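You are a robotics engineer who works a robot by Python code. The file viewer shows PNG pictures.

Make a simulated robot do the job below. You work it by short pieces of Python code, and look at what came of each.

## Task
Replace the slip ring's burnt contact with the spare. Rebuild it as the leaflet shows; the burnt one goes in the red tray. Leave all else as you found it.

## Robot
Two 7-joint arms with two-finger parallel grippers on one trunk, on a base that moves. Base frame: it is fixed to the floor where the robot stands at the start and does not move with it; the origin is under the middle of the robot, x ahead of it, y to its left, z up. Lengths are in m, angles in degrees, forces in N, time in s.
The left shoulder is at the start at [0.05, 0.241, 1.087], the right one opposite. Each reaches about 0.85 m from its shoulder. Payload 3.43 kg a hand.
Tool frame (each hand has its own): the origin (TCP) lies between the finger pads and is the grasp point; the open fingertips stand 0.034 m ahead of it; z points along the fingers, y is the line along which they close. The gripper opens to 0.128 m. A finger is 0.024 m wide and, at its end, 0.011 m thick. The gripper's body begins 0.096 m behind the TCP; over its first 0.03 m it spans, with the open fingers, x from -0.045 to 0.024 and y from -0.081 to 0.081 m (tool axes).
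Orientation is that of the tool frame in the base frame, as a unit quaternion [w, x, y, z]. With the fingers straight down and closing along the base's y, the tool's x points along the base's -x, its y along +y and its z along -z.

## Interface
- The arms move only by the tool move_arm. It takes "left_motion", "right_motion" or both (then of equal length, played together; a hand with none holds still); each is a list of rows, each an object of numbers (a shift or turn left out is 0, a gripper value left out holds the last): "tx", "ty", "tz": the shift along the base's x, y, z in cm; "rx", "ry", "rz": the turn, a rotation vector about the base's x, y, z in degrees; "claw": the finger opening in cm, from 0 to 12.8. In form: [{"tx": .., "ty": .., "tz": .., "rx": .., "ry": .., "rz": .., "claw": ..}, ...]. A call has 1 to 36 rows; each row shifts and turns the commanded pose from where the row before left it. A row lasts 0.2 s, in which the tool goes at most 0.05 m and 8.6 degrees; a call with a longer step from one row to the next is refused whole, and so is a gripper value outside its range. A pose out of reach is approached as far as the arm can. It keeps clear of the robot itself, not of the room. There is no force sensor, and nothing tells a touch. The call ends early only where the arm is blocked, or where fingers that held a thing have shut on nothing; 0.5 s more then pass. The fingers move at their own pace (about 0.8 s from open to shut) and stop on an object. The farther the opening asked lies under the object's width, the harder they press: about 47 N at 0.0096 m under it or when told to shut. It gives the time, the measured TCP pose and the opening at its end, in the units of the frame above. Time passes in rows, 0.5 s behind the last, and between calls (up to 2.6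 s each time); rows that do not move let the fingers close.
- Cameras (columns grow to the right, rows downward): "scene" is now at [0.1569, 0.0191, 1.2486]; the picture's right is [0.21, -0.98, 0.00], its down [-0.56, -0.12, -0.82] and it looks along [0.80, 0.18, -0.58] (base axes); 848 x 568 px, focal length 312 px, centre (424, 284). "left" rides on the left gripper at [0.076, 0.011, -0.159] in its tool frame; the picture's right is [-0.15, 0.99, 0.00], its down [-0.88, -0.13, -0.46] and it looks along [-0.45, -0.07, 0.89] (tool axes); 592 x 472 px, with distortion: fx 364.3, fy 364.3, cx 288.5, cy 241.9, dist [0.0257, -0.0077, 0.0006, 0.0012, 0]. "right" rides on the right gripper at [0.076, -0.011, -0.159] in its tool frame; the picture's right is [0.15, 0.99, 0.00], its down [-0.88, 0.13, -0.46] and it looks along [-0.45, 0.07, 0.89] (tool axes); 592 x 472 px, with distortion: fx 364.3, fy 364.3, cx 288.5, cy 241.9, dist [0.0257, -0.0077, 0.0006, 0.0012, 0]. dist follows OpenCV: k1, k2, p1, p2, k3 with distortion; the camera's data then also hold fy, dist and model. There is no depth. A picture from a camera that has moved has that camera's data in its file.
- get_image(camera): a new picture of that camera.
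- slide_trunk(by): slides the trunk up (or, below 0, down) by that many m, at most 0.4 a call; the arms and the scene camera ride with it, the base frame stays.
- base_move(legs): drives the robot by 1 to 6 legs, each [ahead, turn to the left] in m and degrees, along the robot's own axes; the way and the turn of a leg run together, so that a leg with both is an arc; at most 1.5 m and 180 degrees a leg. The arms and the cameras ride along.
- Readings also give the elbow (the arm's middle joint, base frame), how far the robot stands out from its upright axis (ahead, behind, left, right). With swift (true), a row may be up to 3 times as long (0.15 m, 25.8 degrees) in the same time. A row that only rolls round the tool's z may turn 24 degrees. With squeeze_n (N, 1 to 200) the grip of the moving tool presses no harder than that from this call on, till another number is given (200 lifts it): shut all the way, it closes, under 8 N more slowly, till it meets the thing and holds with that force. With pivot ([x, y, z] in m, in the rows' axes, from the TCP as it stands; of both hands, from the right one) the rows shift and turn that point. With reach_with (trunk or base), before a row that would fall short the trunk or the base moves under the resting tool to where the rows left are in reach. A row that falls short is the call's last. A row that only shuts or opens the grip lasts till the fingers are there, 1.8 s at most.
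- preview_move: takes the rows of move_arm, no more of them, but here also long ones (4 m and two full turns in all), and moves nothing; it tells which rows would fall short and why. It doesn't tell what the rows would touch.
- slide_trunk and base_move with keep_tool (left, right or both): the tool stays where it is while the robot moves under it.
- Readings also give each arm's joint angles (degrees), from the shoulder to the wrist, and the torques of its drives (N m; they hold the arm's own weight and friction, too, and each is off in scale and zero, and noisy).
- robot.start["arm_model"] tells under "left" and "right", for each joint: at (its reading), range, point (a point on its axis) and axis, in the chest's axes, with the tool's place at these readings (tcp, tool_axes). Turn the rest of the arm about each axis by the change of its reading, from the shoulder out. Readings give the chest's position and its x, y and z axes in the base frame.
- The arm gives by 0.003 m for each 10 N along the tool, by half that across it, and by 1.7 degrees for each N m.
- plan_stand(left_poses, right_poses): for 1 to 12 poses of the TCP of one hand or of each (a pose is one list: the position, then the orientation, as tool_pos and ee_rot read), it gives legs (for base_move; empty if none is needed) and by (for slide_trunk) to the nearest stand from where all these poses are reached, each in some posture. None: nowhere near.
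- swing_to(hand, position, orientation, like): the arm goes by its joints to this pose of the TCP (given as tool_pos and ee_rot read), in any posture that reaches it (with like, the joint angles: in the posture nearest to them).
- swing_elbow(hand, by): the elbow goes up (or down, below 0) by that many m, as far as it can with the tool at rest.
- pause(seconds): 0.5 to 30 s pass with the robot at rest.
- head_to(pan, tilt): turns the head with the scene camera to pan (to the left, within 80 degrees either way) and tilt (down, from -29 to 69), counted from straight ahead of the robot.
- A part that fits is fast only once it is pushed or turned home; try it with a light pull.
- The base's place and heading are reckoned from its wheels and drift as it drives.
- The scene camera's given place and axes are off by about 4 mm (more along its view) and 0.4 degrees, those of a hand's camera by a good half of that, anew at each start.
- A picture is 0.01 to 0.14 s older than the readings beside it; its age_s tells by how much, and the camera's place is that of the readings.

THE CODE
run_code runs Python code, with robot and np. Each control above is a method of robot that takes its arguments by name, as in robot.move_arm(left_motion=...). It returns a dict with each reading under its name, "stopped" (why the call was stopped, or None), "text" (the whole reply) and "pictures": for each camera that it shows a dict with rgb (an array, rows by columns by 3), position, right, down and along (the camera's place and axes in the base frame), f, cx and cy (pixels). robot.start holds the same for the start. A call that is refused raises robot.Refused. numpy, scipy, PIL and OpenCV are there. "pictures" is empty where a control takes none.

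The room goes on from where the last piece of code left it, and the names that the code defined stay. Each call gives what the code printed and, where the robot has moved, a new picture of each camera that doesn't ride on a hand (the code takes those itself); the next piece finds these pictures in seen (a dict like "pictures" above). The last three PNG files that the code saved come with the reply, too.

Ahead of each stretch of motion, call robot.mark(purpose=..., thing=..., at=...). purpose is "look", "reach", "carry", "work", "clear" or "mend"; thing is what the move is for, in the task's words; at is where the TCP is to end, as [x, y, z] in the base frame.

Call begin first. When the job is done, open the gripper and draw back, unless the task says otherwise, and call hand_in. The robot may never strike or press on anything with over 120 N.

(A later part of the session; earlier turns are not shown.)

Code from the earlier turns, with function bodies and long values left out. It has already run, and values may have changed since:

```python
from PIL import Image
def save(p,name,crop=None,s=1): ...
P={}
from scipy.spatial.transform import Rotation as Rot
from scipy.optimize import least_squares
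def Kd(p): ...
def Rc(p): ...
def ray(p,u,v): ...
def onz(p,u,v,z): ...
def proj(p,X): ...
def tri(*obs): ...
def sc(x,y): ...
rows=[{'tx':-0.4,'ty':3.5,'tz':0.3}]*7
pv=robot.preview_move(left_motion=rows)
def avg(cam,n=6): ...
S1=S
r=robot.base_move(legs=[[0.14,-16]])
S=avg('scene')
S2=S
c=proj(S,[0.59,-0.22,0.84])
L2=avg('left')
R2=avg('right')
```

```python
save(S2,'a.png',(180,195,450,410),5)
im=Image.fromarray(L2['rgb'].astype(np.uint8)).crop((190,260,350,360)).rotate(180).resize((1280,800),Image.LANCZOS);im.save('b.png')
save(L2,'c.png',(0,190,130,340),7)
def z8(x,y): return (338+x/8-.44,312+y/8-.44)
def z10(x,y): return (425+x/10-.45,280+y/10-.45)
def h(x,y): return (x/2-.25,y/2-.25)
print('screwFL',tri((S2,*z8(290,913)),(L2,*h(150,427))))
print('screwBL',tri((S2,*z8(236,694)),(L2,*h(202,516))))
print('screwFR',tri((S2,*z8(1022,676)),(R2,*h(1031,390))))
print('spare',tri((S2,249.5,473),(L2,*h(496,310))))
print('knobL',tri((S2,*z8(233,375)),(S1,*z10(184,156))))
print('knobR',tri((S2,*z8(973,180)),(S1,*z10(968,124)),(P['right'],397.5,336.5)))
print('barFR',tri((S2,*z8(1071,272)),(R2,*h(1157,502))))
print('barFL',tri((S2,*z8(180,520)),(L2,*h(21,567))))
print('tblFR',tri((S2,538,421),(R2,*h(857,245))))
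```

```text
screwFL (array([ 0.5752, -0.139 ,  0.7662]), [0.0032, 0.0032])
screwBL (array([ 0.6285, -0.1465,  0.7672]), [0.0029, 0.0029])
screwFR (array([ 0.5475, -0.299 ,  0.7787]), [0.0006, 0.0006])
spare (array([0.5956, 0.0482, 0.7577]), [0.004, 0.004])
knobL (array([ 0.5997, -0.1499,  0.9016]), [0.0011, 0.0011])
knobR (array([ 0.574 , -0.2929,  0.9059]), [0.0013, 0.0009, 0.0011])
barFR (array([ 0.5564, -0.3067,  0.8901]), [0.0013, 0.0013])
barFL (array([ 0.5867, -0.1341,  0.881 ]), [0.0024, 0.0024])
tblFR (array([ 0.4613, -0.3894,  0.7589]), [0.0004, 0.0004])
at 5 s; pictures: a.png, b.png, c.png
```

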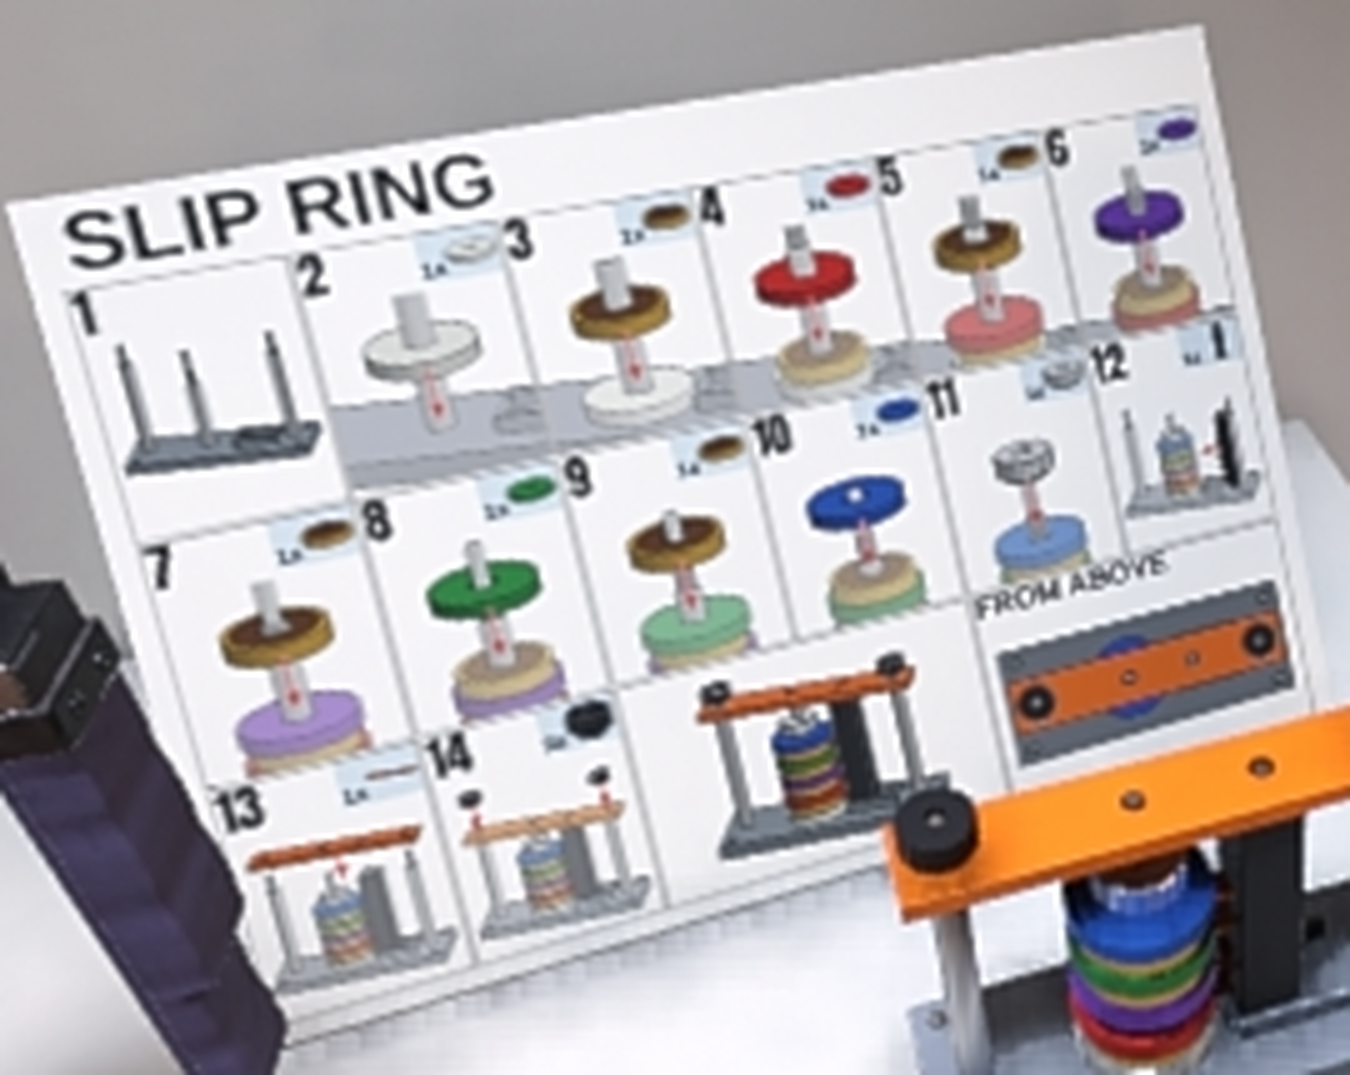

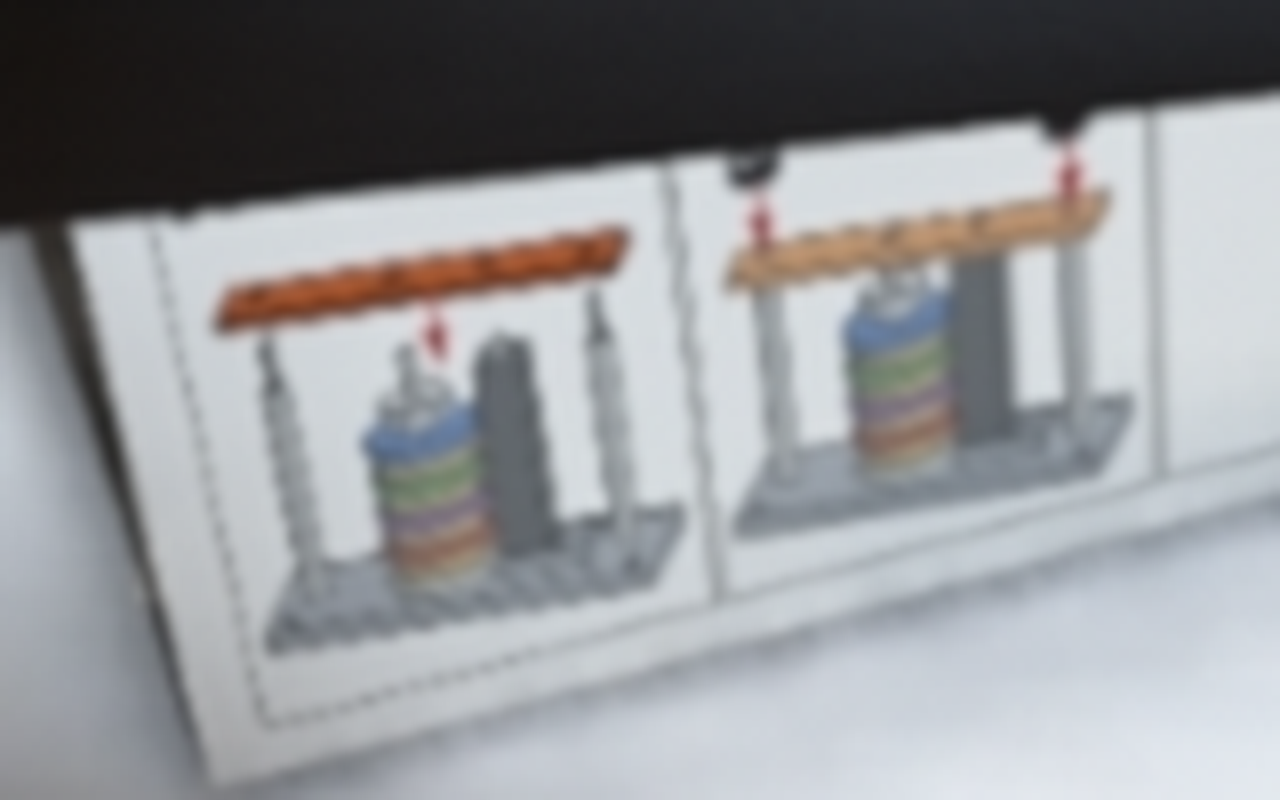

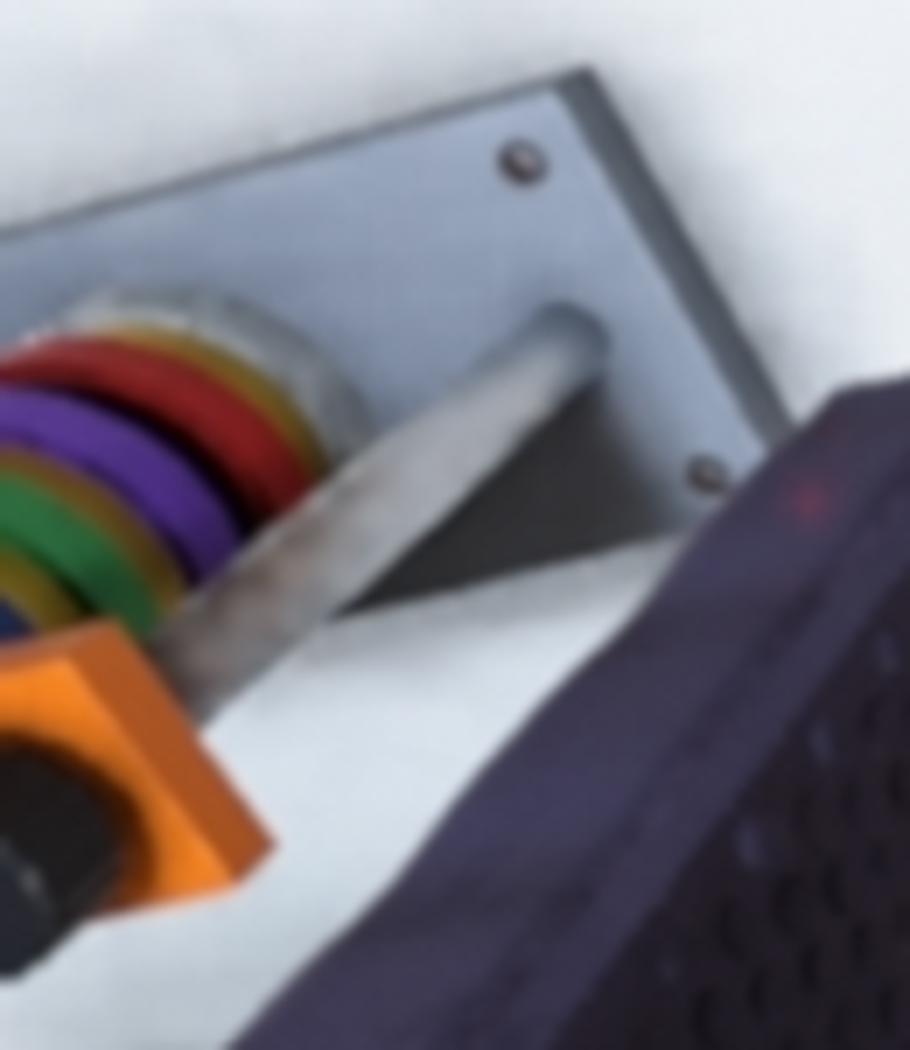

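```python
R0=Rot.from_quat([0,1,0,0])
def q2R(q): return Rot.from_quat([q[1],q[2],q[3],q[0]])
def Ry(yaw): return Rot.from_euler('z',yaw,degrees=True)*R0
def yawof(R): return (R*R0.inv()).as_euler('ZYX',degrees=True)
last=robot.get_image(camera='scene');print(last.keys())
last=r
CMD={hd:{'p':np.array(r[hd+'_tool_pos'],float),'yaw':-15.75,'c':12.8} for hd in ['left','right']}
def dense(hd,wps,blend):
    c=CMD[hd];pts=[np.r_[c['p'],c['yaw'],c['c']]]
    for w in wps:
        w=list(w)+[None]*(3-len(w));pv=pts[-1]
        pts.append(np.r_[pv[:3] if w[0] is None else w[0],pv[3] if w[1] is None else w[1],pv[4] if w[2] is None else w[2]])
    out=[pts[0]];cur=pts[0]
    for i in range(1,len(pts)):
        b=pts[i]
        if i<len(pts)-1:
            a=pts[i-1];n=pts[i+1]
            la=np.linalg.norm((b-a)[:3]);ln=np.linalg.norm((n-b)[:3])
            s=b+(a-b)*min(.5,blend/max(la,1e-6));e=b+(n-b)*min(.5,blend/max(ln,1e-6))
            out+=[cur+(s-cur)*t for t in np.linspace(0,1,40)[1:]]
            out+=[(1-t)**2*s+2*t*(1-t)*b+t*t*e for t in np.linspace(0,1,40)[1:]];cur=e
        else: out+=[cur+(b-cur)*t for t in np.linspace(0,1,40)[1:]]
    return np.array(out)
def plan(hd,wps,v=0.035,w=7.5,blend=0.015,n=None):
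    D=dense(hd,wps,blend);d=np.diff(D,axis=0)
    ds=np.maximum(np.linalg.norm(d[:,:3],axis=1)/v,np.abs(d[:,3])/w)+1e-9
    s=np.r_[0,np.cumsum(ds)];T=s[-1]
    if n is None: n=int(np.ceil(T+1.4)) if T>1 else 1
    wt=np.array([min(1,(i+1)*.43,(n-i)*.43) for i in range(n)]);sk=np.r_[0,np.cumsum(wt)]/wt.sum()*T
    Q=np.stack([np.interp(sk,s,D[:,j]) for j in range(5)],1);Q[-1]=D[-1]
    rows=[]
    for a,b in zip(Q[:-1],Q[1:]):
        row={'tx':float((b[0]-a[0])*100),'ty':float((b[1]-a[1])*100),'tz':float((b[2]-a[2])*100),'rz':float(b[3]-a[3])}
        if abs(b[4]-a[4])>1e-6: row['claw']=float(np.clip(b[4],0,12.8))
        rows.append(row)
    return rows,Q[-1]
def rep(r,hs):
    for hd in hs:
        p=np.array(r[hd+'_tool_pos']);print(hd,'t',r['time_s'],'pos',p,'err mm',np.round((p-CMD[hd]['p'])*1e3,1),'ypr',np.round(yawof(q2R(r[hd+'_ee_rot'])),2),'w',r[hd+'_gripper_width'],'stop',r['stopped']);print('   q',r[hd+'_joint angles'],'tau',r[hd+'_joint torques'],'chest',r['chest position'])
LOG=[]
def go(left=None,right=None,prev=False,sq=None,quiet=False,**kw):
    global last
    W={k:x for k,x in [('left',left),('right',right)] if x is not None}
    pl={k:plan(k,x,**kw) for k,x in W.items()}
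    n=max(len(x[0]) for x in pl.values());kw['n']=n
    pl={k:plan(k,x,**kw) for k,x in W.items()}
    a={k+'_motion':x[0] for k,x in pl.items()}
    t=robot.preview_move(**a)['text']
    if prev: print(n,t);return
    if 'every row is in reach' not in t: raise Exception(t)
    if sq: a['squeeze_n']=sq
    r=robot.move_arm(**a);last=r;LOG.append({k:x for k,x in r.items() if k!='pictures'})
    for k,x in pl.items(): CMD[k]={'p':x[1][:3].copy(),'yaw':x[1][3],'c':x[1][4]}
    if not quiet: rep(r,W)
    if r['stopped']: print(r['text']);raise Exception('stopped')
    return r
def grip(hd,c,sq=None):
    global last
    a={hd+'_motion':[{'claw':c}]}
    if sq: a['squeeze_n']=sq
    r=robot.move_arm(**a);last=r;CMD[hd]['c']=c;LOG.append({k:x for k,x in r.items() if k!='pictures'});rep(r,[hd]);return r
PIC={}
def snap(name,cam,n=4):
    p=avg(cam,n)
    if cam!='scene': p['tp']=np.array(last[cam+'_tool_pos']);p['tq']=np.array(last[cam+'_ee_rot']);p['w']=last[cam+'_gripper_width'];p['cmd']=dict(CMD[cam])
    p['cam']=cam;PIC[name]=p;return p
snap('R2','right');snap('L2','left');snap('S2','scene')
print('leaflet TR',tri((S2,420.5,200),(S1,506,181.5)),'TL',tri((S2,181,235.5),(S1,324,188.5)))
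robot.mark(purpose='reach',thing='right knob of the slip ring',at=[0.575,-0.293,0.928])
go(right=[([0.535,-0.345,0.99],-65,10)])
p=snap('R3','right');save(p,'a.png',s=2)
```

```text
dict_keys(['stopped', 'text', 'taken', 'pictures'])
leaflet TR (array([ 0.8172, -0.351 ,  1.0337]), [0.0008, 0.0008]) TL (array([0.8767, 0.0543, 1.0251]), [0.0012, 0.0012])
right t 6.8 pos [ 0.5359 -0.3434  0.9924] err mm [0.9 1.6 2.4] ypr [-65.     0.1   -0.06] w 0.1014 stop None
   q [104.1, 41.6, -83.9, 94.9, -77.7, 104.4, -75.3] tau [11.96, -1.04, 6.07, -0.82, 0.06, -0.15, -0.05] chest [0.1425, -0.0218, 1.0879]
at 7 s; pictures: scene, a.png
```

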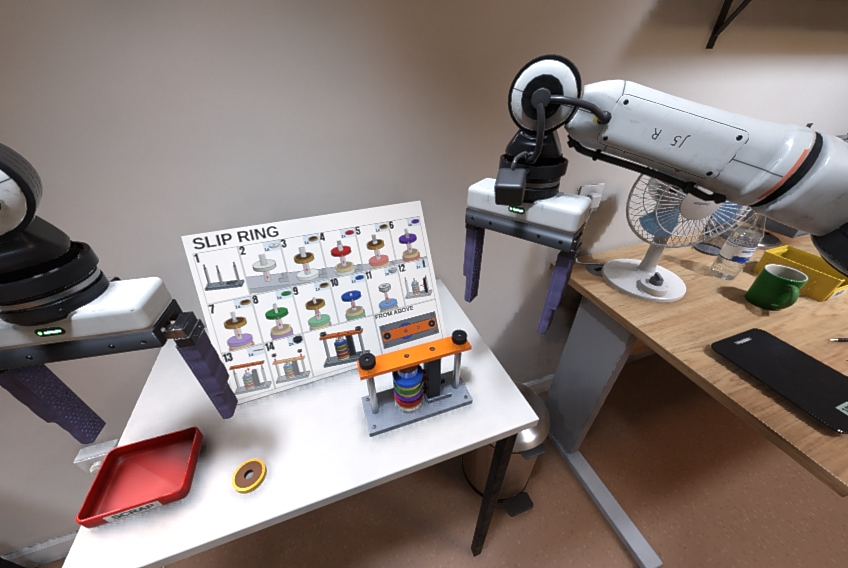

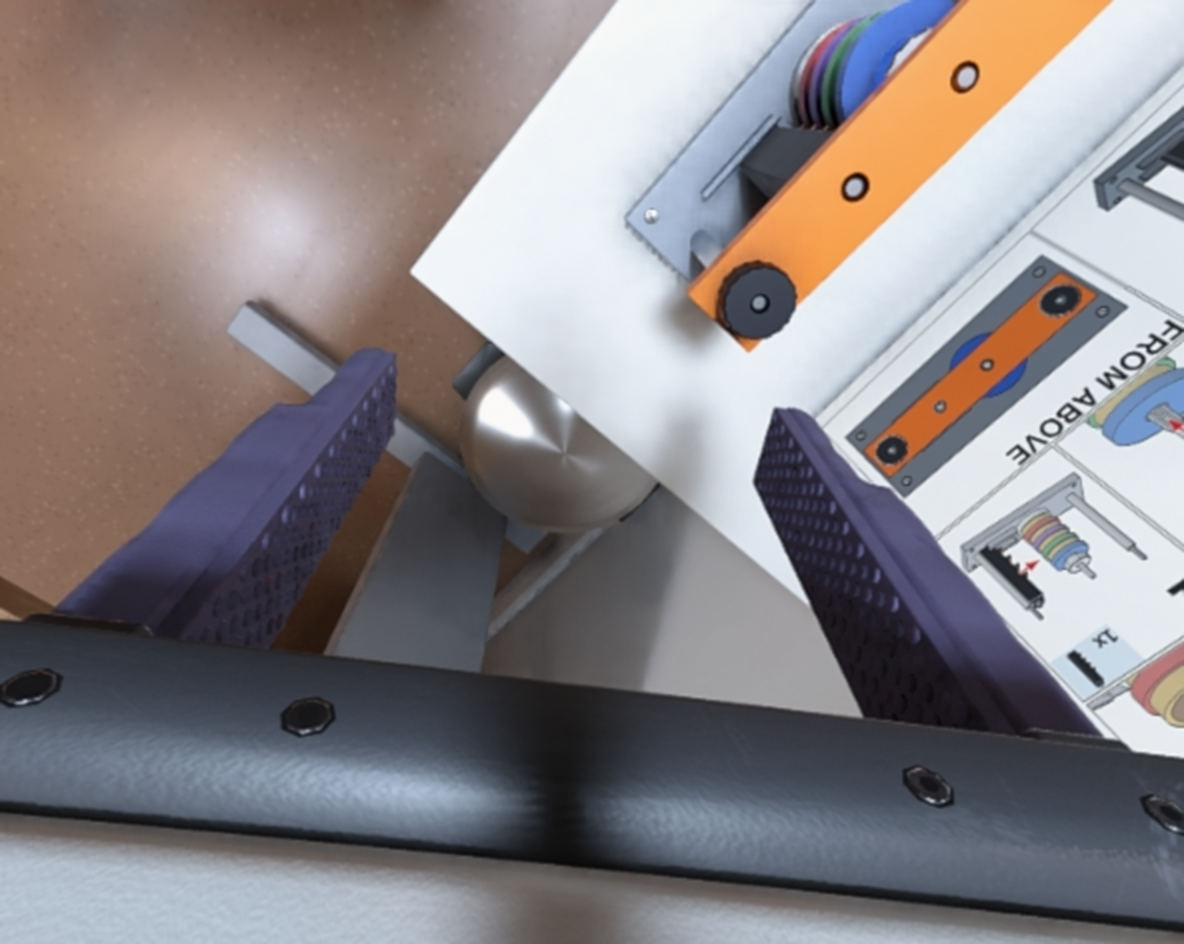

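```python
TC={}
for hd in ['left','right']:
    p=P[hd];Rt=q2R(robot.start[hd+'_ee_rot']).as_matrix();tp=np.array(robot.start[hd+'_tool_pos'])
    TC[hd]=(Rt.T@Rc(p),Rt.T@(p['position']-tp));print(hd,TC[hd])
def tcp_of(p):
    Rm,t=TC[p['cam']];Rt=Rc(p)@Rm.T;return p['position']-Rt@t,Rt
for k in ['R2','L2','R3']:
    p=PIC[k];a,b=tcp_of(p);print(k,a,p['tp'],yawof(Rot.from_matrix(b)))
    Rt=q2R(p['tq']).as_matrix();print(Rt.T@(p['position']-p['tp']))
print(seen['scene']['position'],S2['position'])
print('knobR',tri((S2,*z8(973,180)),(PIC['R3'],*h(759,302)),(P['right'],397.5,336.5)))
print('knobR',tri((PIC['R3'],*h(759,302)),(P['right'],397.5,336.5)))
print('screwFR',tri((PIC['R3'],*h(651,215)),(R2,*h(1031,390))))
print('tbl',tri((PIC['R3'],*h(411,271)),(R2,*h(857,245))))
print('barFR',tri((PIC['R3'],*h(690,295)),(R2,*h(1157,502))))
```

```text
left (array([[-0.1458, -0.8806, -0.4509],
       [ 0.9893, -0.1303, -0.0655],
       [-0.001 , -0.4556,  0.8902]]), array([ 0.0768,  0.0124, -0.1581]))
right (array([[ 0.1457, -0.8809, -0.4503],
       [ 0.9893,  0.1297,  0.0662],
       [ 0.0001, -0.4552,  0.8904]]), array([ 0.0777, -0.0111, -0.1596]))
R2 [ 0.4564 -0.5376  1.001 ] [ 0.4559 -0.5372  0.9995] [-15.7852  -0.0681  -0.0176]
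[ 0.0777 -0.0114 -0.1608]
L2 [0.6002 0.09   0.9555] [0.601  0.09   0.9537] [-15.6979  -0.0637  -0.0577]
[ 0.078   0.0124 -0.1596]
R3 [ 0.536  -0.3458  0.9917] [ 0.5359 -0.3434  0.9924] [-64.9713   0.016   -0.044 ]
[ 0.0757 -0.0121 -0.1588]
[ 0.2881 -0.0808  1.2493] [ 0.2875 -0.0808  1.2488]
knobR (array([ 0.574 , -0.2937,  0.9063]), [0.0006, 0.0009, 0.0015])
knobR (array([ 0.5742, -0.2936,  0.9053]), [0.0012, 0.0012])
screwFR (array([ 0.5474, -0.2982,  0.7769]), [0.0002, 0.0002])
tbl (array([ 0.4608, -0.3902,  0.7604]), [0.0003, 0.0003])
barFR (array([ 0.5574, -0.3063,  0.8885]), [0.0013, 0.0013])
at 7 s; pictures: none, as the robot has not moved
```

```python
go(right=[([0.574,-0.2936,0.96],-100,4.6)])
p=snap('R4','right');save(p,'a.png',s=2)
print(tcp_of(p)[0])
print(proj(p,[0.574,-0.2936,0.905]))
```

```text
right t 8.6 pos [ 0.573  -0.2923  0.9609] err mm [-1.   1.3  0.9] ypr [-100.23    0.      0.  ] w 0.0455 stop None
   q [103.1, 31.7, -88.5, 89.0, -78.8, 98.6, -37.4] tau [13.53, -0.31, 6.09, -1.13, -0.01, -0.07, -0.05] chest [0.1424, -0.0202, 1.0872]
[ 0.5719 -0.2949  0.9602]
[291.4701 194.9733]
at 9 s; pictures: scene, a.png
```

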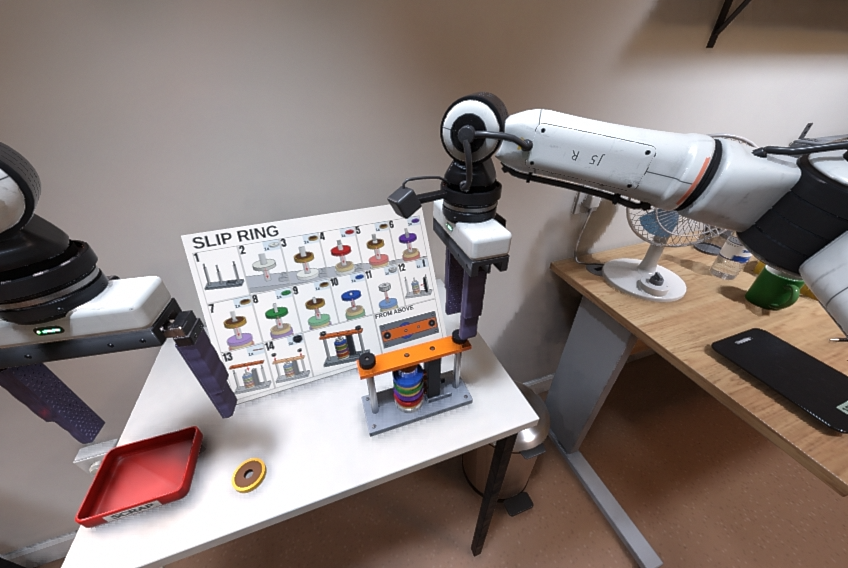

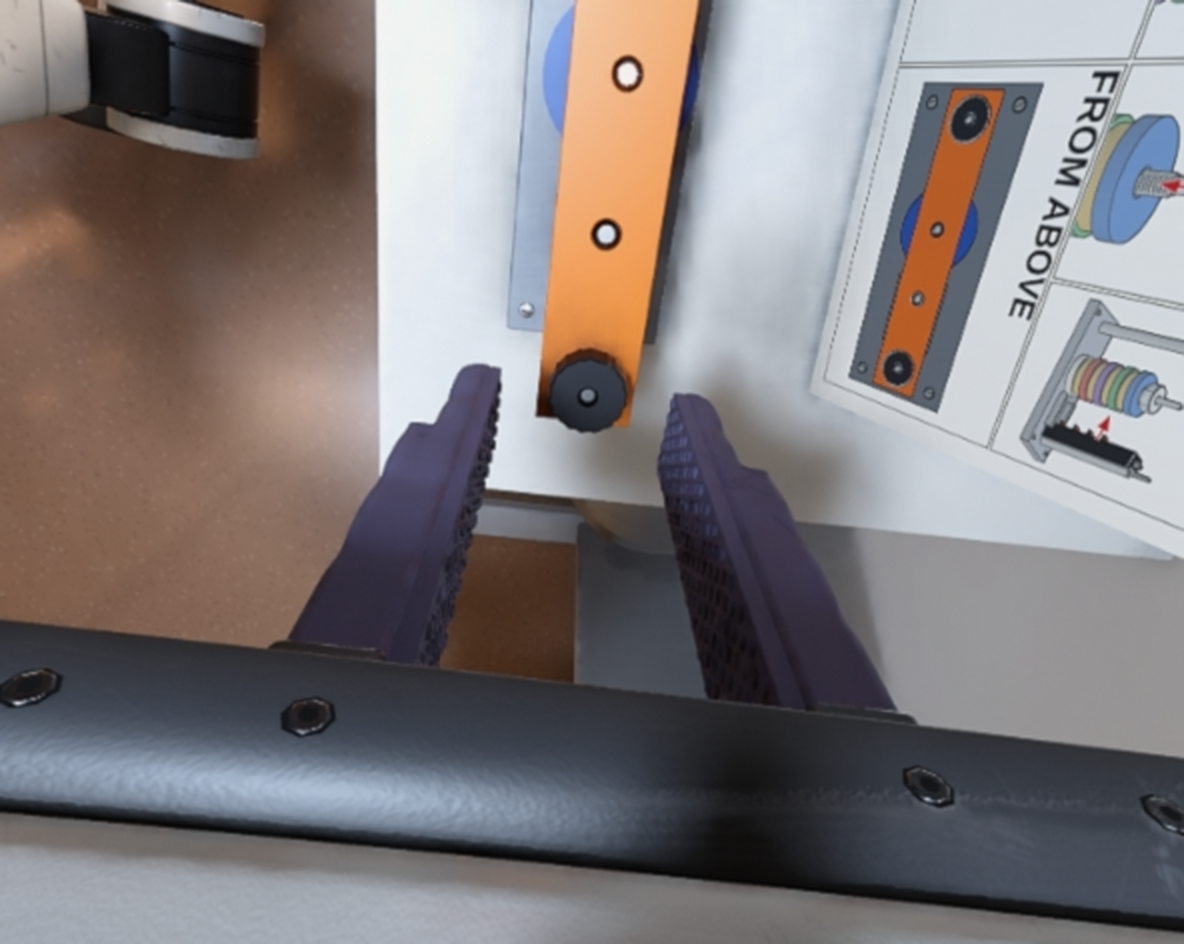

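```python
def zoom(p,name,crop,s,rot=0):
    im=Image.fromarray(np.clip(p['rgb'],0,255).astype(np.uint8)).crop(crop)
    im=im.resize((int(im.width*s),int(im.height*s)),Image.BICUBIC)
    if rot: im=im.rotate(rot,expand=True,resample=Image.BICUBIC)
    im.save(name)
zoom(PIC['R4'],'a.png',(490,30,592,260),6,90)
zoom(PIC['R3'],'b.png',(470,170,592,320),7,130)
zoom(PIC['R4'],'c.png',(210,140,380,270),8)
```

```text
at 9 s; pictures: a.png, b.png, c.png
```

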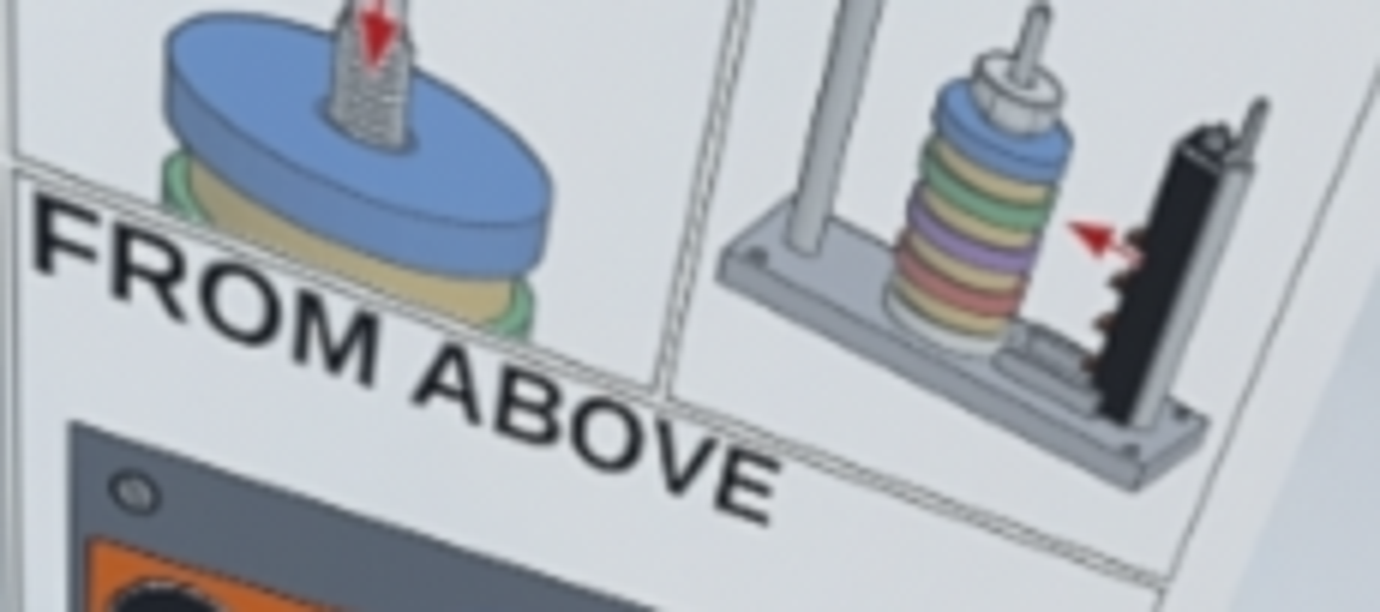

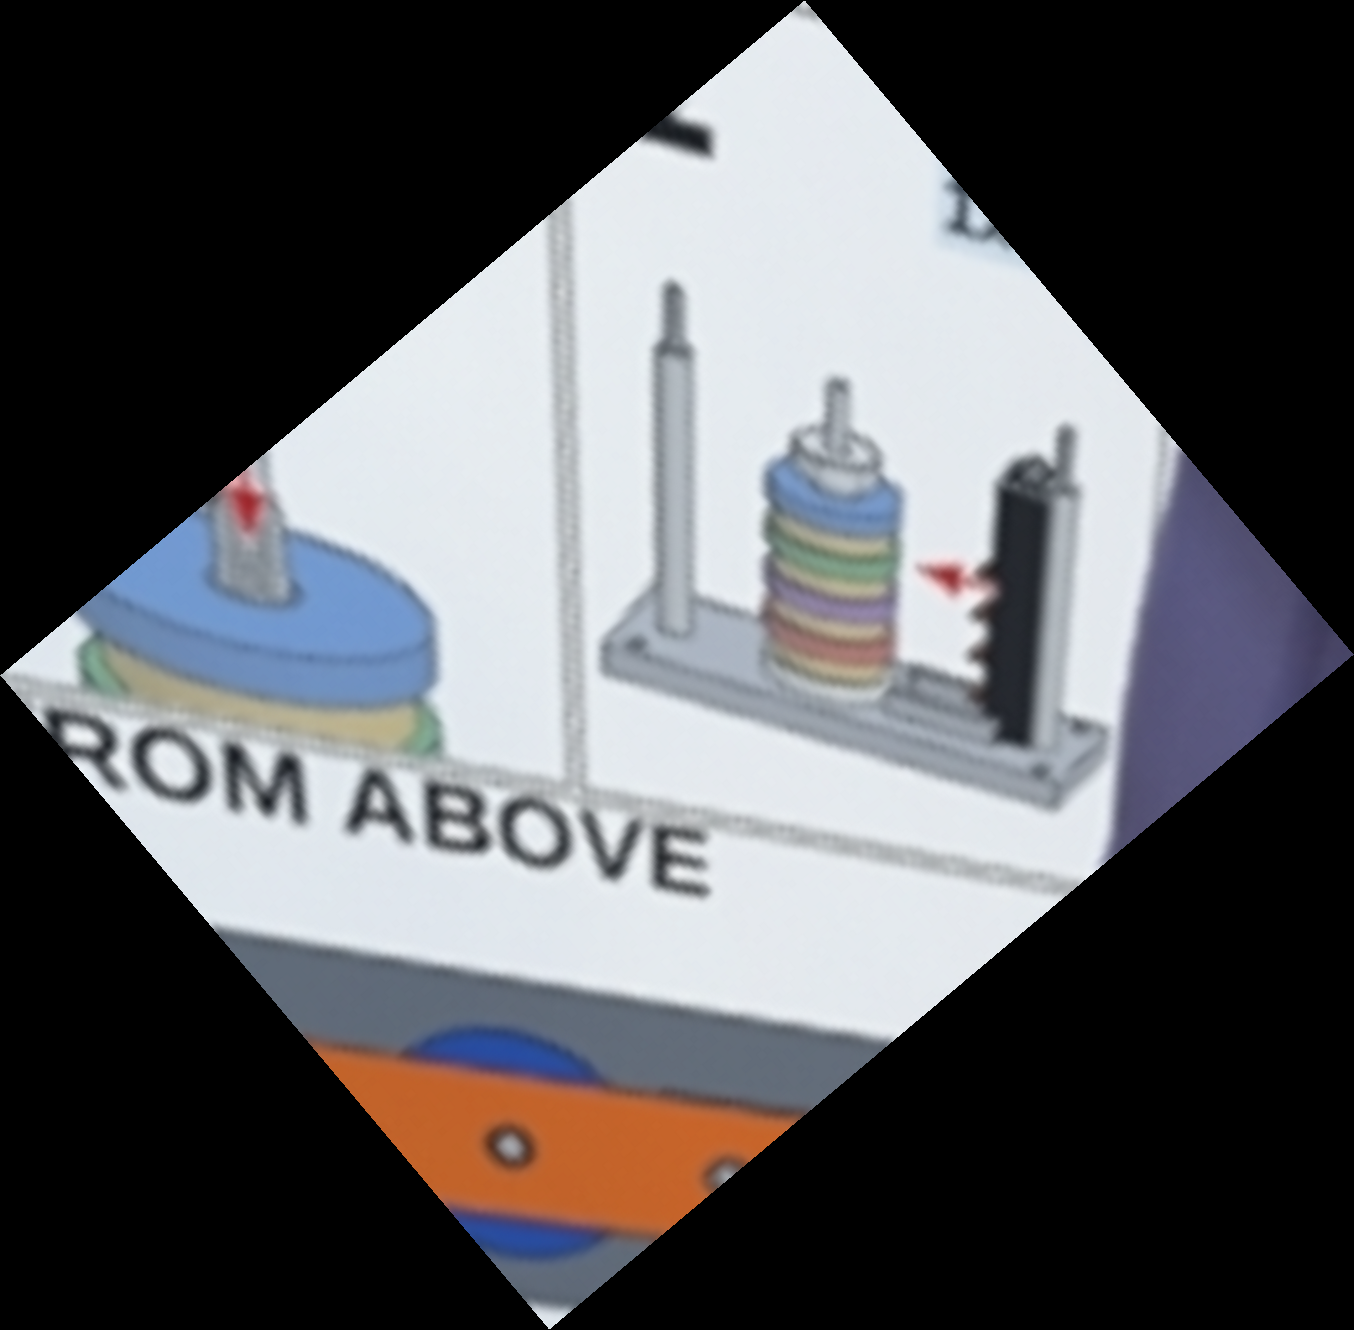

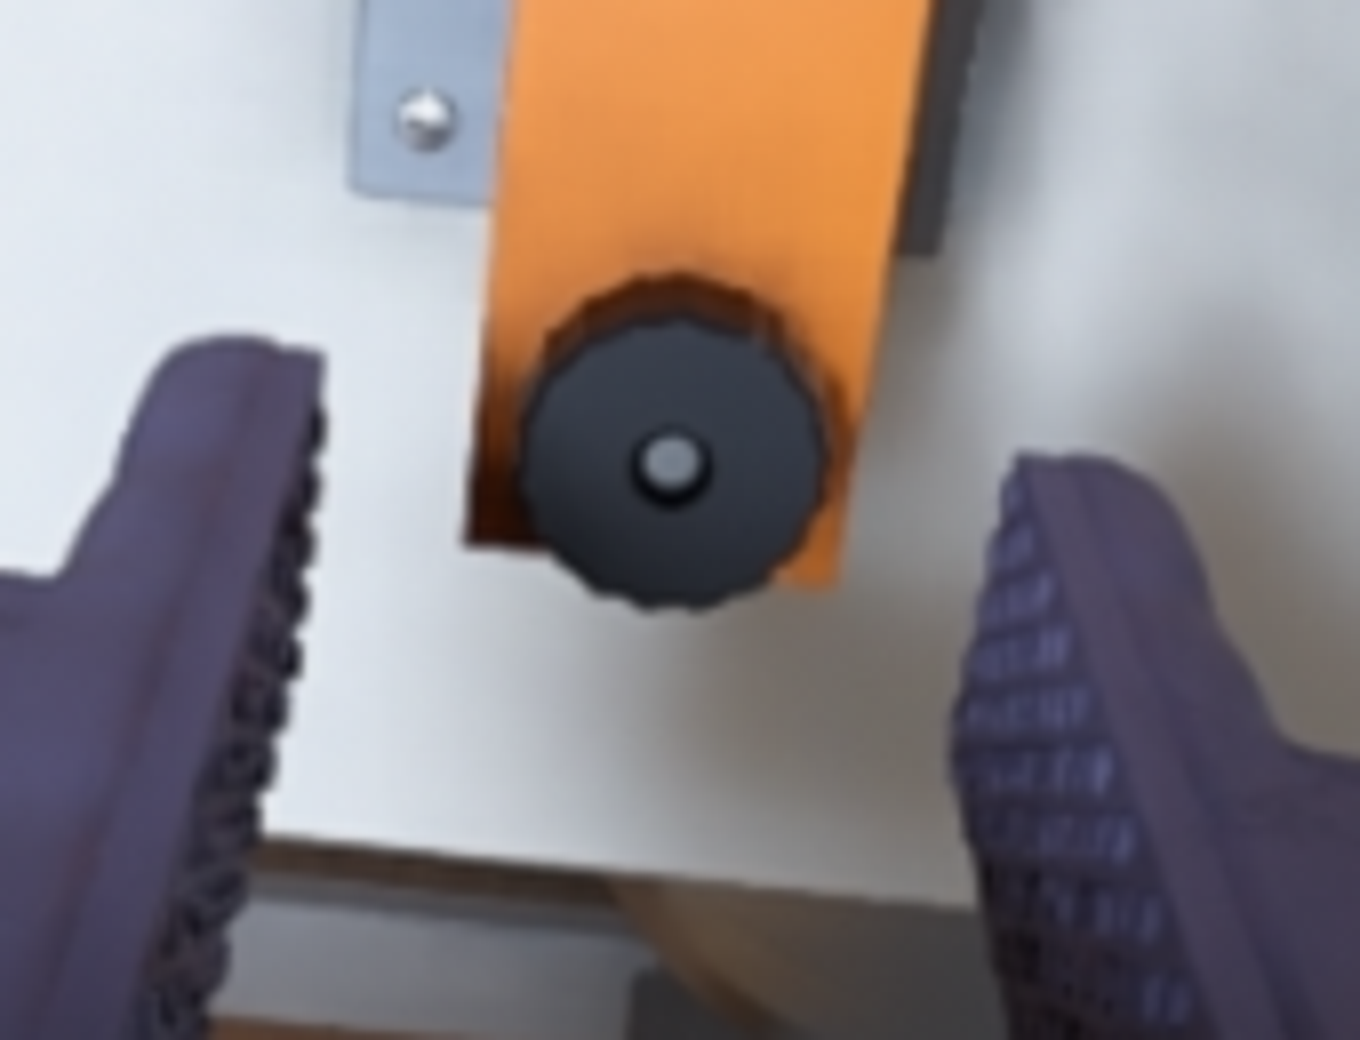

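```python
def rollrows(ang,wmax=23):
    n=int(np.ceil(abs(ang)/wmax+1.0))
    wt=np.array([min(1,(i+1)*.5,(n-i)*.5) for i in range(n)]);return [{'rz':float(ang*x/wt.sum())} for x in wt]
def roll(hd,ang,wmax=23,sq=None,quiet=False):
    global last
    a={hd+'_motion':rollrows(ang,wmax)}
    t=robot.preview_move(**a)['text']
    if 'every row is in reach' not in t: raise Exception(t)
    if sq: a['squeeze_n']=sq
    r=robot.move_arm(**a);last=r;CMD[hd]['yaw']+=ang;LOG.append({k:x for k,x in r.items() if k!='pictures'})
    if not quiet: rep(r,[hd])
    if r['stopped']: print(r['text']);raise Exception('stopped')
    return r
r=roll('right',-190);print(r['text'])
p=snap('R5','right');save(p,'a.png',s=2)
```

```text
right t 11.0 pos [ 0.5743 -0.2935  0.9603] err mm [0.3 0.1 0.3] ypr [69.89  0.03  0.16] w 0.0455 stop None
   q [112.3, 30.8, -101.8, 88.8, -71.0, 90.6, 150.4] tau [13.13, -1.38, 5.5, -1.47, 0.02, -0.07, 0.01] chest [0.1417, -0.0204, 1.0861]
time_s: 11.0
left_tool_pos: [0.6013, 0.0905, 0.9543]
left_ee_rot: [-0.001, 0.136, 0.991, 0.0]
left_gripper_width: 0.1281
left_joint angles: [98.9, 52.6, -81.5, 111.5, 101.0, -102.4, 60.5]
left_joint torques: [16.75, -0.02, 5.72, -1.62, -0.03, -0.06, -0.07]
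left_elbow: [0.5124, 0.3687, 1.1209]
right_tool_pos: [0.5743, -0.2935, 0.9603]
right_ee_rot: [-0.001, -0.573, 0.82, 0.001]
right_gripper_width: 0.0455
right_joint angles: [112.3, 30.8, -101.8, 88.8, -71.0, 90.6, 150.4]
right_joint torques: [13.13, -1.38, 5.5, -1.47, 0.02, -0.07, 0.01]
right_elbow: [0.333, -0.4759, 1.1876]
right joints allow a turn about the tool's z of: [20.0, -320.0]
trunk travel left (down, up): [-0.258, 0.143]
robot x, y, heading: [0.139, -0.0202, -15.8]
stands out: [0.557, 0.28, 0.539, 0.451]
chest position: [0.1417, -0.0204, 1.0861]
chest axes: [[0.9625, -0.2713, 0.0], [0.2713, 0.9625, 0.0], [0.0, 0.0, 1.0]]
head pan, tilt: [-12.0, 35.0]
at 11 s; pictures: scene, a.png
```

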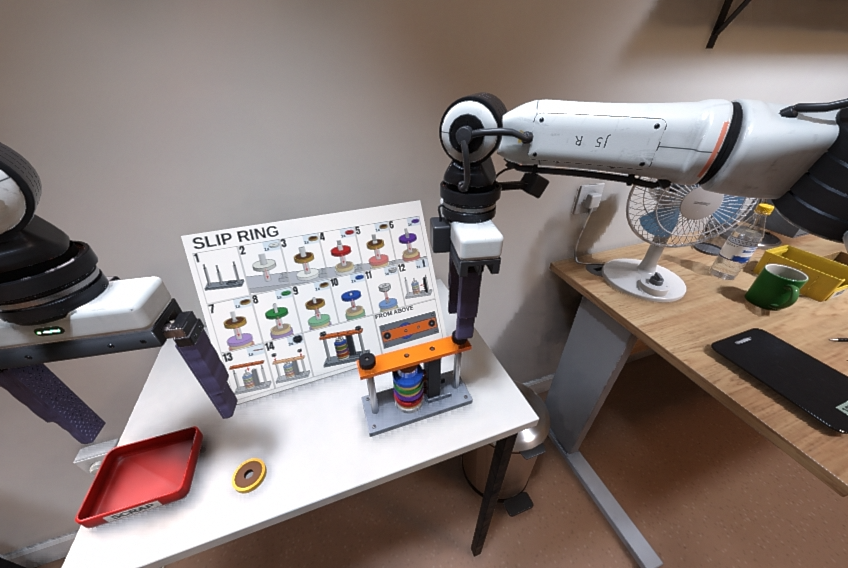

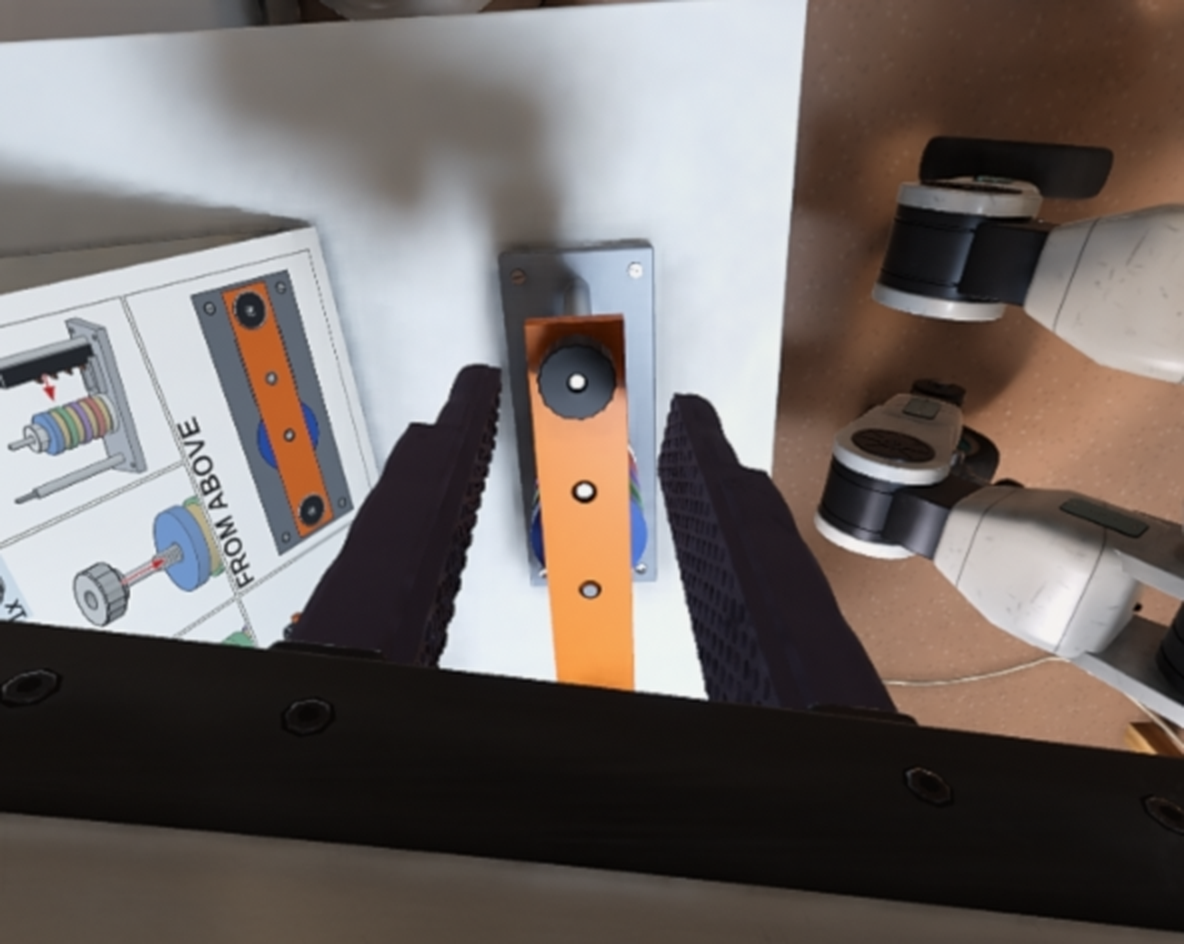

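```python
from scipy.ndimage import map_coordinates, gaussian_filter
from scipy.optimize import minimize
def sym(p,uv,r):
    g=p['rgb'].astype(float).mean(2)
    yy,xx=np.mgrid[-r:r+.01:.5,-r:r+.01:.5];m=xx**2+yy**2<=r*r;xx=xx[m];yy=yy[m]
    f=lambda c:np.sum((map_coordinates(g,[c[1]+yy,c[0]+xx],order=3)-map_coordinates(g,[c[1]-yy,c[0]-xx],order=3))**2)
    x0=np.array(uv,float);o=minimize(f,x0,method='Nelder-Mead',options={'initial_simplex':[x0,x0+[.4,0],x0+[0,.4]],'xatol':.02,'fatol':1e3})
    return tuple(o.x) if np.linalg.norm(o.x-x0)<1.3 else tuple(x0)
raw={
'R2':{'sFR':(1031,390,0),'sBR':(1005,479,0),'tFR':(857,245,0),'bFR':(1157,502,0),'lKR':(1146,663,3),'l3':(1143,635,3),'l4':(1169,693,3)},
'R3':{'kR':(759,302,3.5),'pin':(855,187,5),'sh':(965,77,5),'sFR':(651,215,0),'tFR':(411,271,0),'bFR':(690,295,0),'bBR':(749,353,0),'l1':(1040,271,3),'l2':(1104,311,3),'l3':(861,436,3),'l4':(906,481,3),'lKL':(1061,299,3),'lKR':(892,450,3),'lh1':(987,365,3),'lh2':(940,406,3)},
'R4':{'kR':(588,395.5,3.5),'pin':(606,234,5),'sh':(627,73,5),'sFR':(526.5,310,0),'bFR':(536,416,0),'bBR':(629,427,0),'l1':(932,102,3),'l2':(1020,104,3),'l3':(862,368,3),'l4':(929,393,3),'lKL':(970,118,3),'lKR':(898,368,3),'lh1':(937,229,3),'lh2':(917,298,3),'leafBR':(811,393,0)},
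'R5':{'kR':(577,382,3.5),'pin':(584,491,5),'sh':(590,590,4.5),'sFR':(635.5,269.5,0),'sBR':(517.5,276,0),'l1':(342,502,3),'l2':(279,532,3),'l3':(281,287,3),'l4':(210,307,3),'lKL':(311,510,3),'lKR':(249,310,3),'lh1':(289,435,3),'lh2':(271,378,3),'leafBR':(315,227,0)}}
OBS={k:{n:(sym(PIC[k],h(x,y),r) if r else h(x,y)) for n,(x,y,r) in d.items()} for k,d in raw.items()}
NOM={'left':(TC['left'][0],np.array([0.0765,0.0113,-0.159])),'right':(TC['right'][0],np.array([0.0765,-0.0113,-0.159]))}
CAL={'left':np.zeros(6),'right':np.zeros(6)}
def camof(p,cal=None,d=np.zeros(6)):
    hd=p['cam'];cal=CAL[hd] if cal is None else cal
    Rt=(Rot.from_rotvec(d[3:])*Ry(p['cmd']['yaw'])).as_matrix();tp=p['cmd']['p']+d[:3]
    Rm=Rt@Rot.from_rotvec(cal[3:]).as_matrix()@NOM[hd][0]
    q=dict(p);q['position']=tp+Rt@(NOM[hd][1]+cal[:3]);q['right'],q['down'],q['along']=Rm.T;return q
def BA(hd,keys,fixed={},sp=0.0004,sa=0.1):
    names=sorted({n for k in keys for n in OBS[k] if n not in fixed and sum(n in OBS[j] for j in keys)>1})
    X0=[tri(*[(camof(PIC[k]),*OBS[k][n]) for k in keys if n in OBS[k]])[0] for n in names]
    x0=np.r_[CAL[hd],np.zeros(6*len(keys)),np.ravel(X0)]
    def f(x):
        cal=x[:6];D=x[6:6+6*len(keys)].reshape(-1,6);X=dict(zip(names,x[6+6*len(keys):].reshape(-1,3)));X.update(fixed)
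        res=[cal[:3]/.002,cal[3:]/np.radians(.25),np.ravel(D[:,:3])/sp,np.ravel(D[:,3:])/np.radians(sa)]
        for k,d in zip(keys,D):
            c=camof(PIC[k],cal,d);ns=[n for n in OBS[k] if n in X]
            res.append(np.ravel(np.atleast_2d(proj(c,[X[n] for n in ns]))-np.array([OBS[k][n] for n in ns]))/.3)
        return np.concatenate(res)
    o=least_squares(f,x0,x_scale=1e-3,loss='soft_l1',f_scale=2);x=o.x;sd=np.sqrt(np.diag(np.linalg.inv(o.jac.T@o.jac)))
    print('cal mm',x[:3]*1e3,'deg',np.degrees(x[3:6]),'sd',sd[:3]*1e3,np.degrees(sd[3:6]),'rms px',np.sqrt(np.mean(o.fun[6+6*len(keys):]**2))*.3)
    D=x[6:6+6*len(keys)].reshape(-1,6)
    for k,d in zip(keys,D): print(k,np.round(d[:3]*1e3,2),np.round(np.degrees(d[3:]),2))
    X=dict(zip(names,x[6+6*len(keys):].reshape(-1,3)));SD=dict(zip(names,sd[6+6*len(keys):].reshape(-1,3)))
    for n in names:
        if n[0]!='l' or n=='leafBR': print(n,X[n],np.round(SD[n]*1e3,1))
    CAL[hd]=x[:6];return X,dict(zip(keys,D))
X,D=BA('right',['R2','R3','R4','R5'])
# finger tip corners in tool frame
c=camof(PIC['R4']);Rt=Ry(-100).as_matrix();tp=PIC['R4']['cmd']['p']
for uv in [(210+325/8-.44,140+352/8-.44),(210+1017/8-.44,140+455/8-.44),(210+950/8-.44,140+735/8-.44)]:
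    print(Rt.T@(onz(c,*uv,tp[2]-0.034)-tp))
```

```text
cal mm [-3.1415 -1.7487  0.1281] deg [-0.1131 -0.2462 -0.8211] sd [0.9415 0.7621 2.0014] [0.1051 0.1627 0.3603] rms px 12.748938640651746
R2 [-0.39  0.04  0.72] [ 0.17 -0.01 -1.38]
R3 [2.37 0.58 0.16] [ 0.19 -0.05  0.27]
R4 [-1.33 -0.5  -0.15] [-0.11  0.11 -0.09]
R5 [ 0.3  -0.09 -0.74] [-0.01 -0.16  0.99]
bBR [ 0.5882 -0.3126  0.8988] [0.6 0.5 3. ]
bFR [ 0.5589 -0.3105  0.8926] [0.9 0.7 2.5]
kR [ 0.5748 -0.2963  0.9121] [0.6 0.3 2.9]
leafBR [ 0.6803 -0.3414  0.7933] [1.5 1.  4.4]
pin [ 0.5804 -0.2525  0.8979] [0.7 0.6 3. ]
sBR [ 0.6026 -0.3056  0.7807] [1.8 1.9 9.5]
sFR [ 0.5486 -0.3008  0.7891] [0.6 0.5 3.9]
sh [ 0.5854 -0.2125  0.9   ] [0.9 0.9 3. ]
tFR [ 0.4661 -0.3925  0.7652] [1.  0.8 2.8]
[ 0.0073 -0.0235  0.034 ]
[0.0075 0.0251 0.034 ]
[-0.0145  0.0251  0.034 ]
at 11 s; pictures: none, as the robot has not moved
```

```python
o=OBS['R2'];o['lKL']=o.pop('lKR');o['l1']=o.pop('l3');o['l2']=o.pop('l4')
CAL['right']=np.zeros(6)
X,D=BA('right',['R2','R3','R4','R5'])
c=camof(PIC['R4']);Rt=Ry(-100).as_matrix();tp=PIC['R4']['cmd']['p']
for uv in [(210+325/8-.44,140+352/8-.44),(210+1017/8-.44,140+455/8-.44),(210+950/8-.44,140+735/8-.44)]:
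    print(Rt.T@(onz(c,*uv,tp[2]-0.034)-tp))
for k in D:
    c=camof(PIC[k],d=D[k]);print(k,{n:tuple(np.round(proj(c,X[n])-OBS[k][n],1).tolist()) for n in OBS[k]})
```

```text
cal mm [-1.3503 -0.5677  0.0248] deg [0.0901 0.1405 0.2244] sd [0.7444 0.4708 1.9999] [0.0807 0.1211 0.1627] rms px 0.37886363788352656
R2 [ 0.01 -0.08  0.05] [0.   0.22 0.02]
R3 [0.52 0.16 0.3 ] [-0.02 -0.15 -0.01]
R4 [-0.49  0.01  0.04] [ 0.01  0.01 -0.11]
R5 [-0.03 -0.08 -0.41] [ 0.03 -0.08  0.06]
bBR [ 0.589  -0.3134  0.8876] [0.4 0.4 2.4]
bFR [ 0.5575 -0.3087  0.8865] [0.4 0.4 2.2]
kR [ 0.5751 -0.2961  0.9022] [0.3 0.3 2.3]
leafBR [ 0.6873 -0.3474  0.7687] [0.9 0.6 3.1]
pin [ 0.5821 -0.2504  0.8868] [0.4 0.4 2.4]
sBR [ 0.6006 -0.3088  0.7766] [0.5 0.5 2.6]
sFR [ 0.5474 -0.2997  0.773 ] [0.4 0.4 2.5]
sh [ 0.5885 -0.2087  0.8885] [0.5 0.6 2.4]
tFR [ 0.4604 -0.3915  0.7575] [0.6 0.5 2.4]
[ 0.0107 -0.0242  0.034 ]
[0.0101 0.0244 0.034 ]
[-0.0118  0.0239  0.034 ]
R2 {'sFR': (-0.0, -0.7), 'sBR': (-0.2, 0.2), 'tFR': (0.0, -0.1), 'bFR': (-0.0, 1.1), 'lKL': (0.3, -0.0), 'l1': (0.2, -0.1), 'l2': (-0.5, -0.2)}
R3 {'kR': (0.3, 0.0), 'pin': (0.2, -0.1), 'sh': (0.1, -0.1), 'sFR': (0.1, 0.3), 'tFR': (0.1, 0.1), 'bFR': (-1.0, -0.2), 'bBR': (0.0, 0.2), 'l1': (-0.1, 0.0), 'l2': (-0.1, 0.4), 'l3': (-0.1, -0.1), 'l4': (0.1, -0.0), 'lKL': (-0.1, 0.0), 'lKR': (0.1, 0.0), 'lh1': (0.1, -0.1), 'lh2': (0.1, -0.1)}
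R4 {'kR': (-0.0, 0.0), 'pin': (-0.1, 0.1), 'sh': (-0.0, 0.1), 'sFR': (-0.1, 0.2), 'bFR': (0.1, -0.3), 'bBR': (-0.1, -0.1), 'l1': (0.0, -0.1), 'l2': (0.3, 0.1), 'l3': (0.1, 0.1), 'l4': (0.1, 0.1), 'lKL': (0.1, -0.1), 'lKR': (-0.0, -0.0), 'lh1': (-0.0, 0.1), 'lh2': (-0.0, 0.0), 'leafBR': (-0.7, -0.1)}
R5 {'kR': (0.1, -0.2), 'pin': (-0.0, -0.1), 'sh': (-0.1, -0.1), 'sFR': (-0.2, 0.4), 'sBR': (0.2, 0.1), 'l1': (-0.2, -0.1), 'l2': (2.5, 1.7), 'l3': (-0.0, 0.0), 'l4': (0.1, -0.1), 'lKL': (-0.1, -0.4), 'lKR': (0.1, -0.1), 'lh1': (-0.1, -0.1), 'lh2': (-0.0, -0.0), 'leafBR': (-0.6, 0.1)}
at 11 s; pictures: none, as the robot has not moved
```

```python
def tile(items,name,half=15,s=12,cols=3,gamma=1):
    ims=[]
    for p,(u,v) in items:
        a=255*(np.clip(p['rgb'],0,255)/255.)**gamma
        ims.append(Image.fromarray(a.astype(np.uint8)).crop((u-half,v-half,u+half,v+half)).resize((2*half*s,2*half*s),Image.BICUBIC))
    w=2*half*s;out=Image.new('RGB',(w*cols,w*((len(ims)+cols-1)//cols)))
    for i,im in enumerate(ims): out.paste(im,((i%cols)*w,(i//cols)*w))
    out.save(name)
tile([(PIC['R2'],(173,173)),(PIC['R3'],(197,176)),(PIC['R4'],(250,184)),(PIC['R2'],(411,208)),(PIC['R3'],(387,204)),(PIC['R4'],(337,197))],'a.png',half=20,s=10,gamma=.7)
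```

```text
at 11 s; pictures: a.png
```

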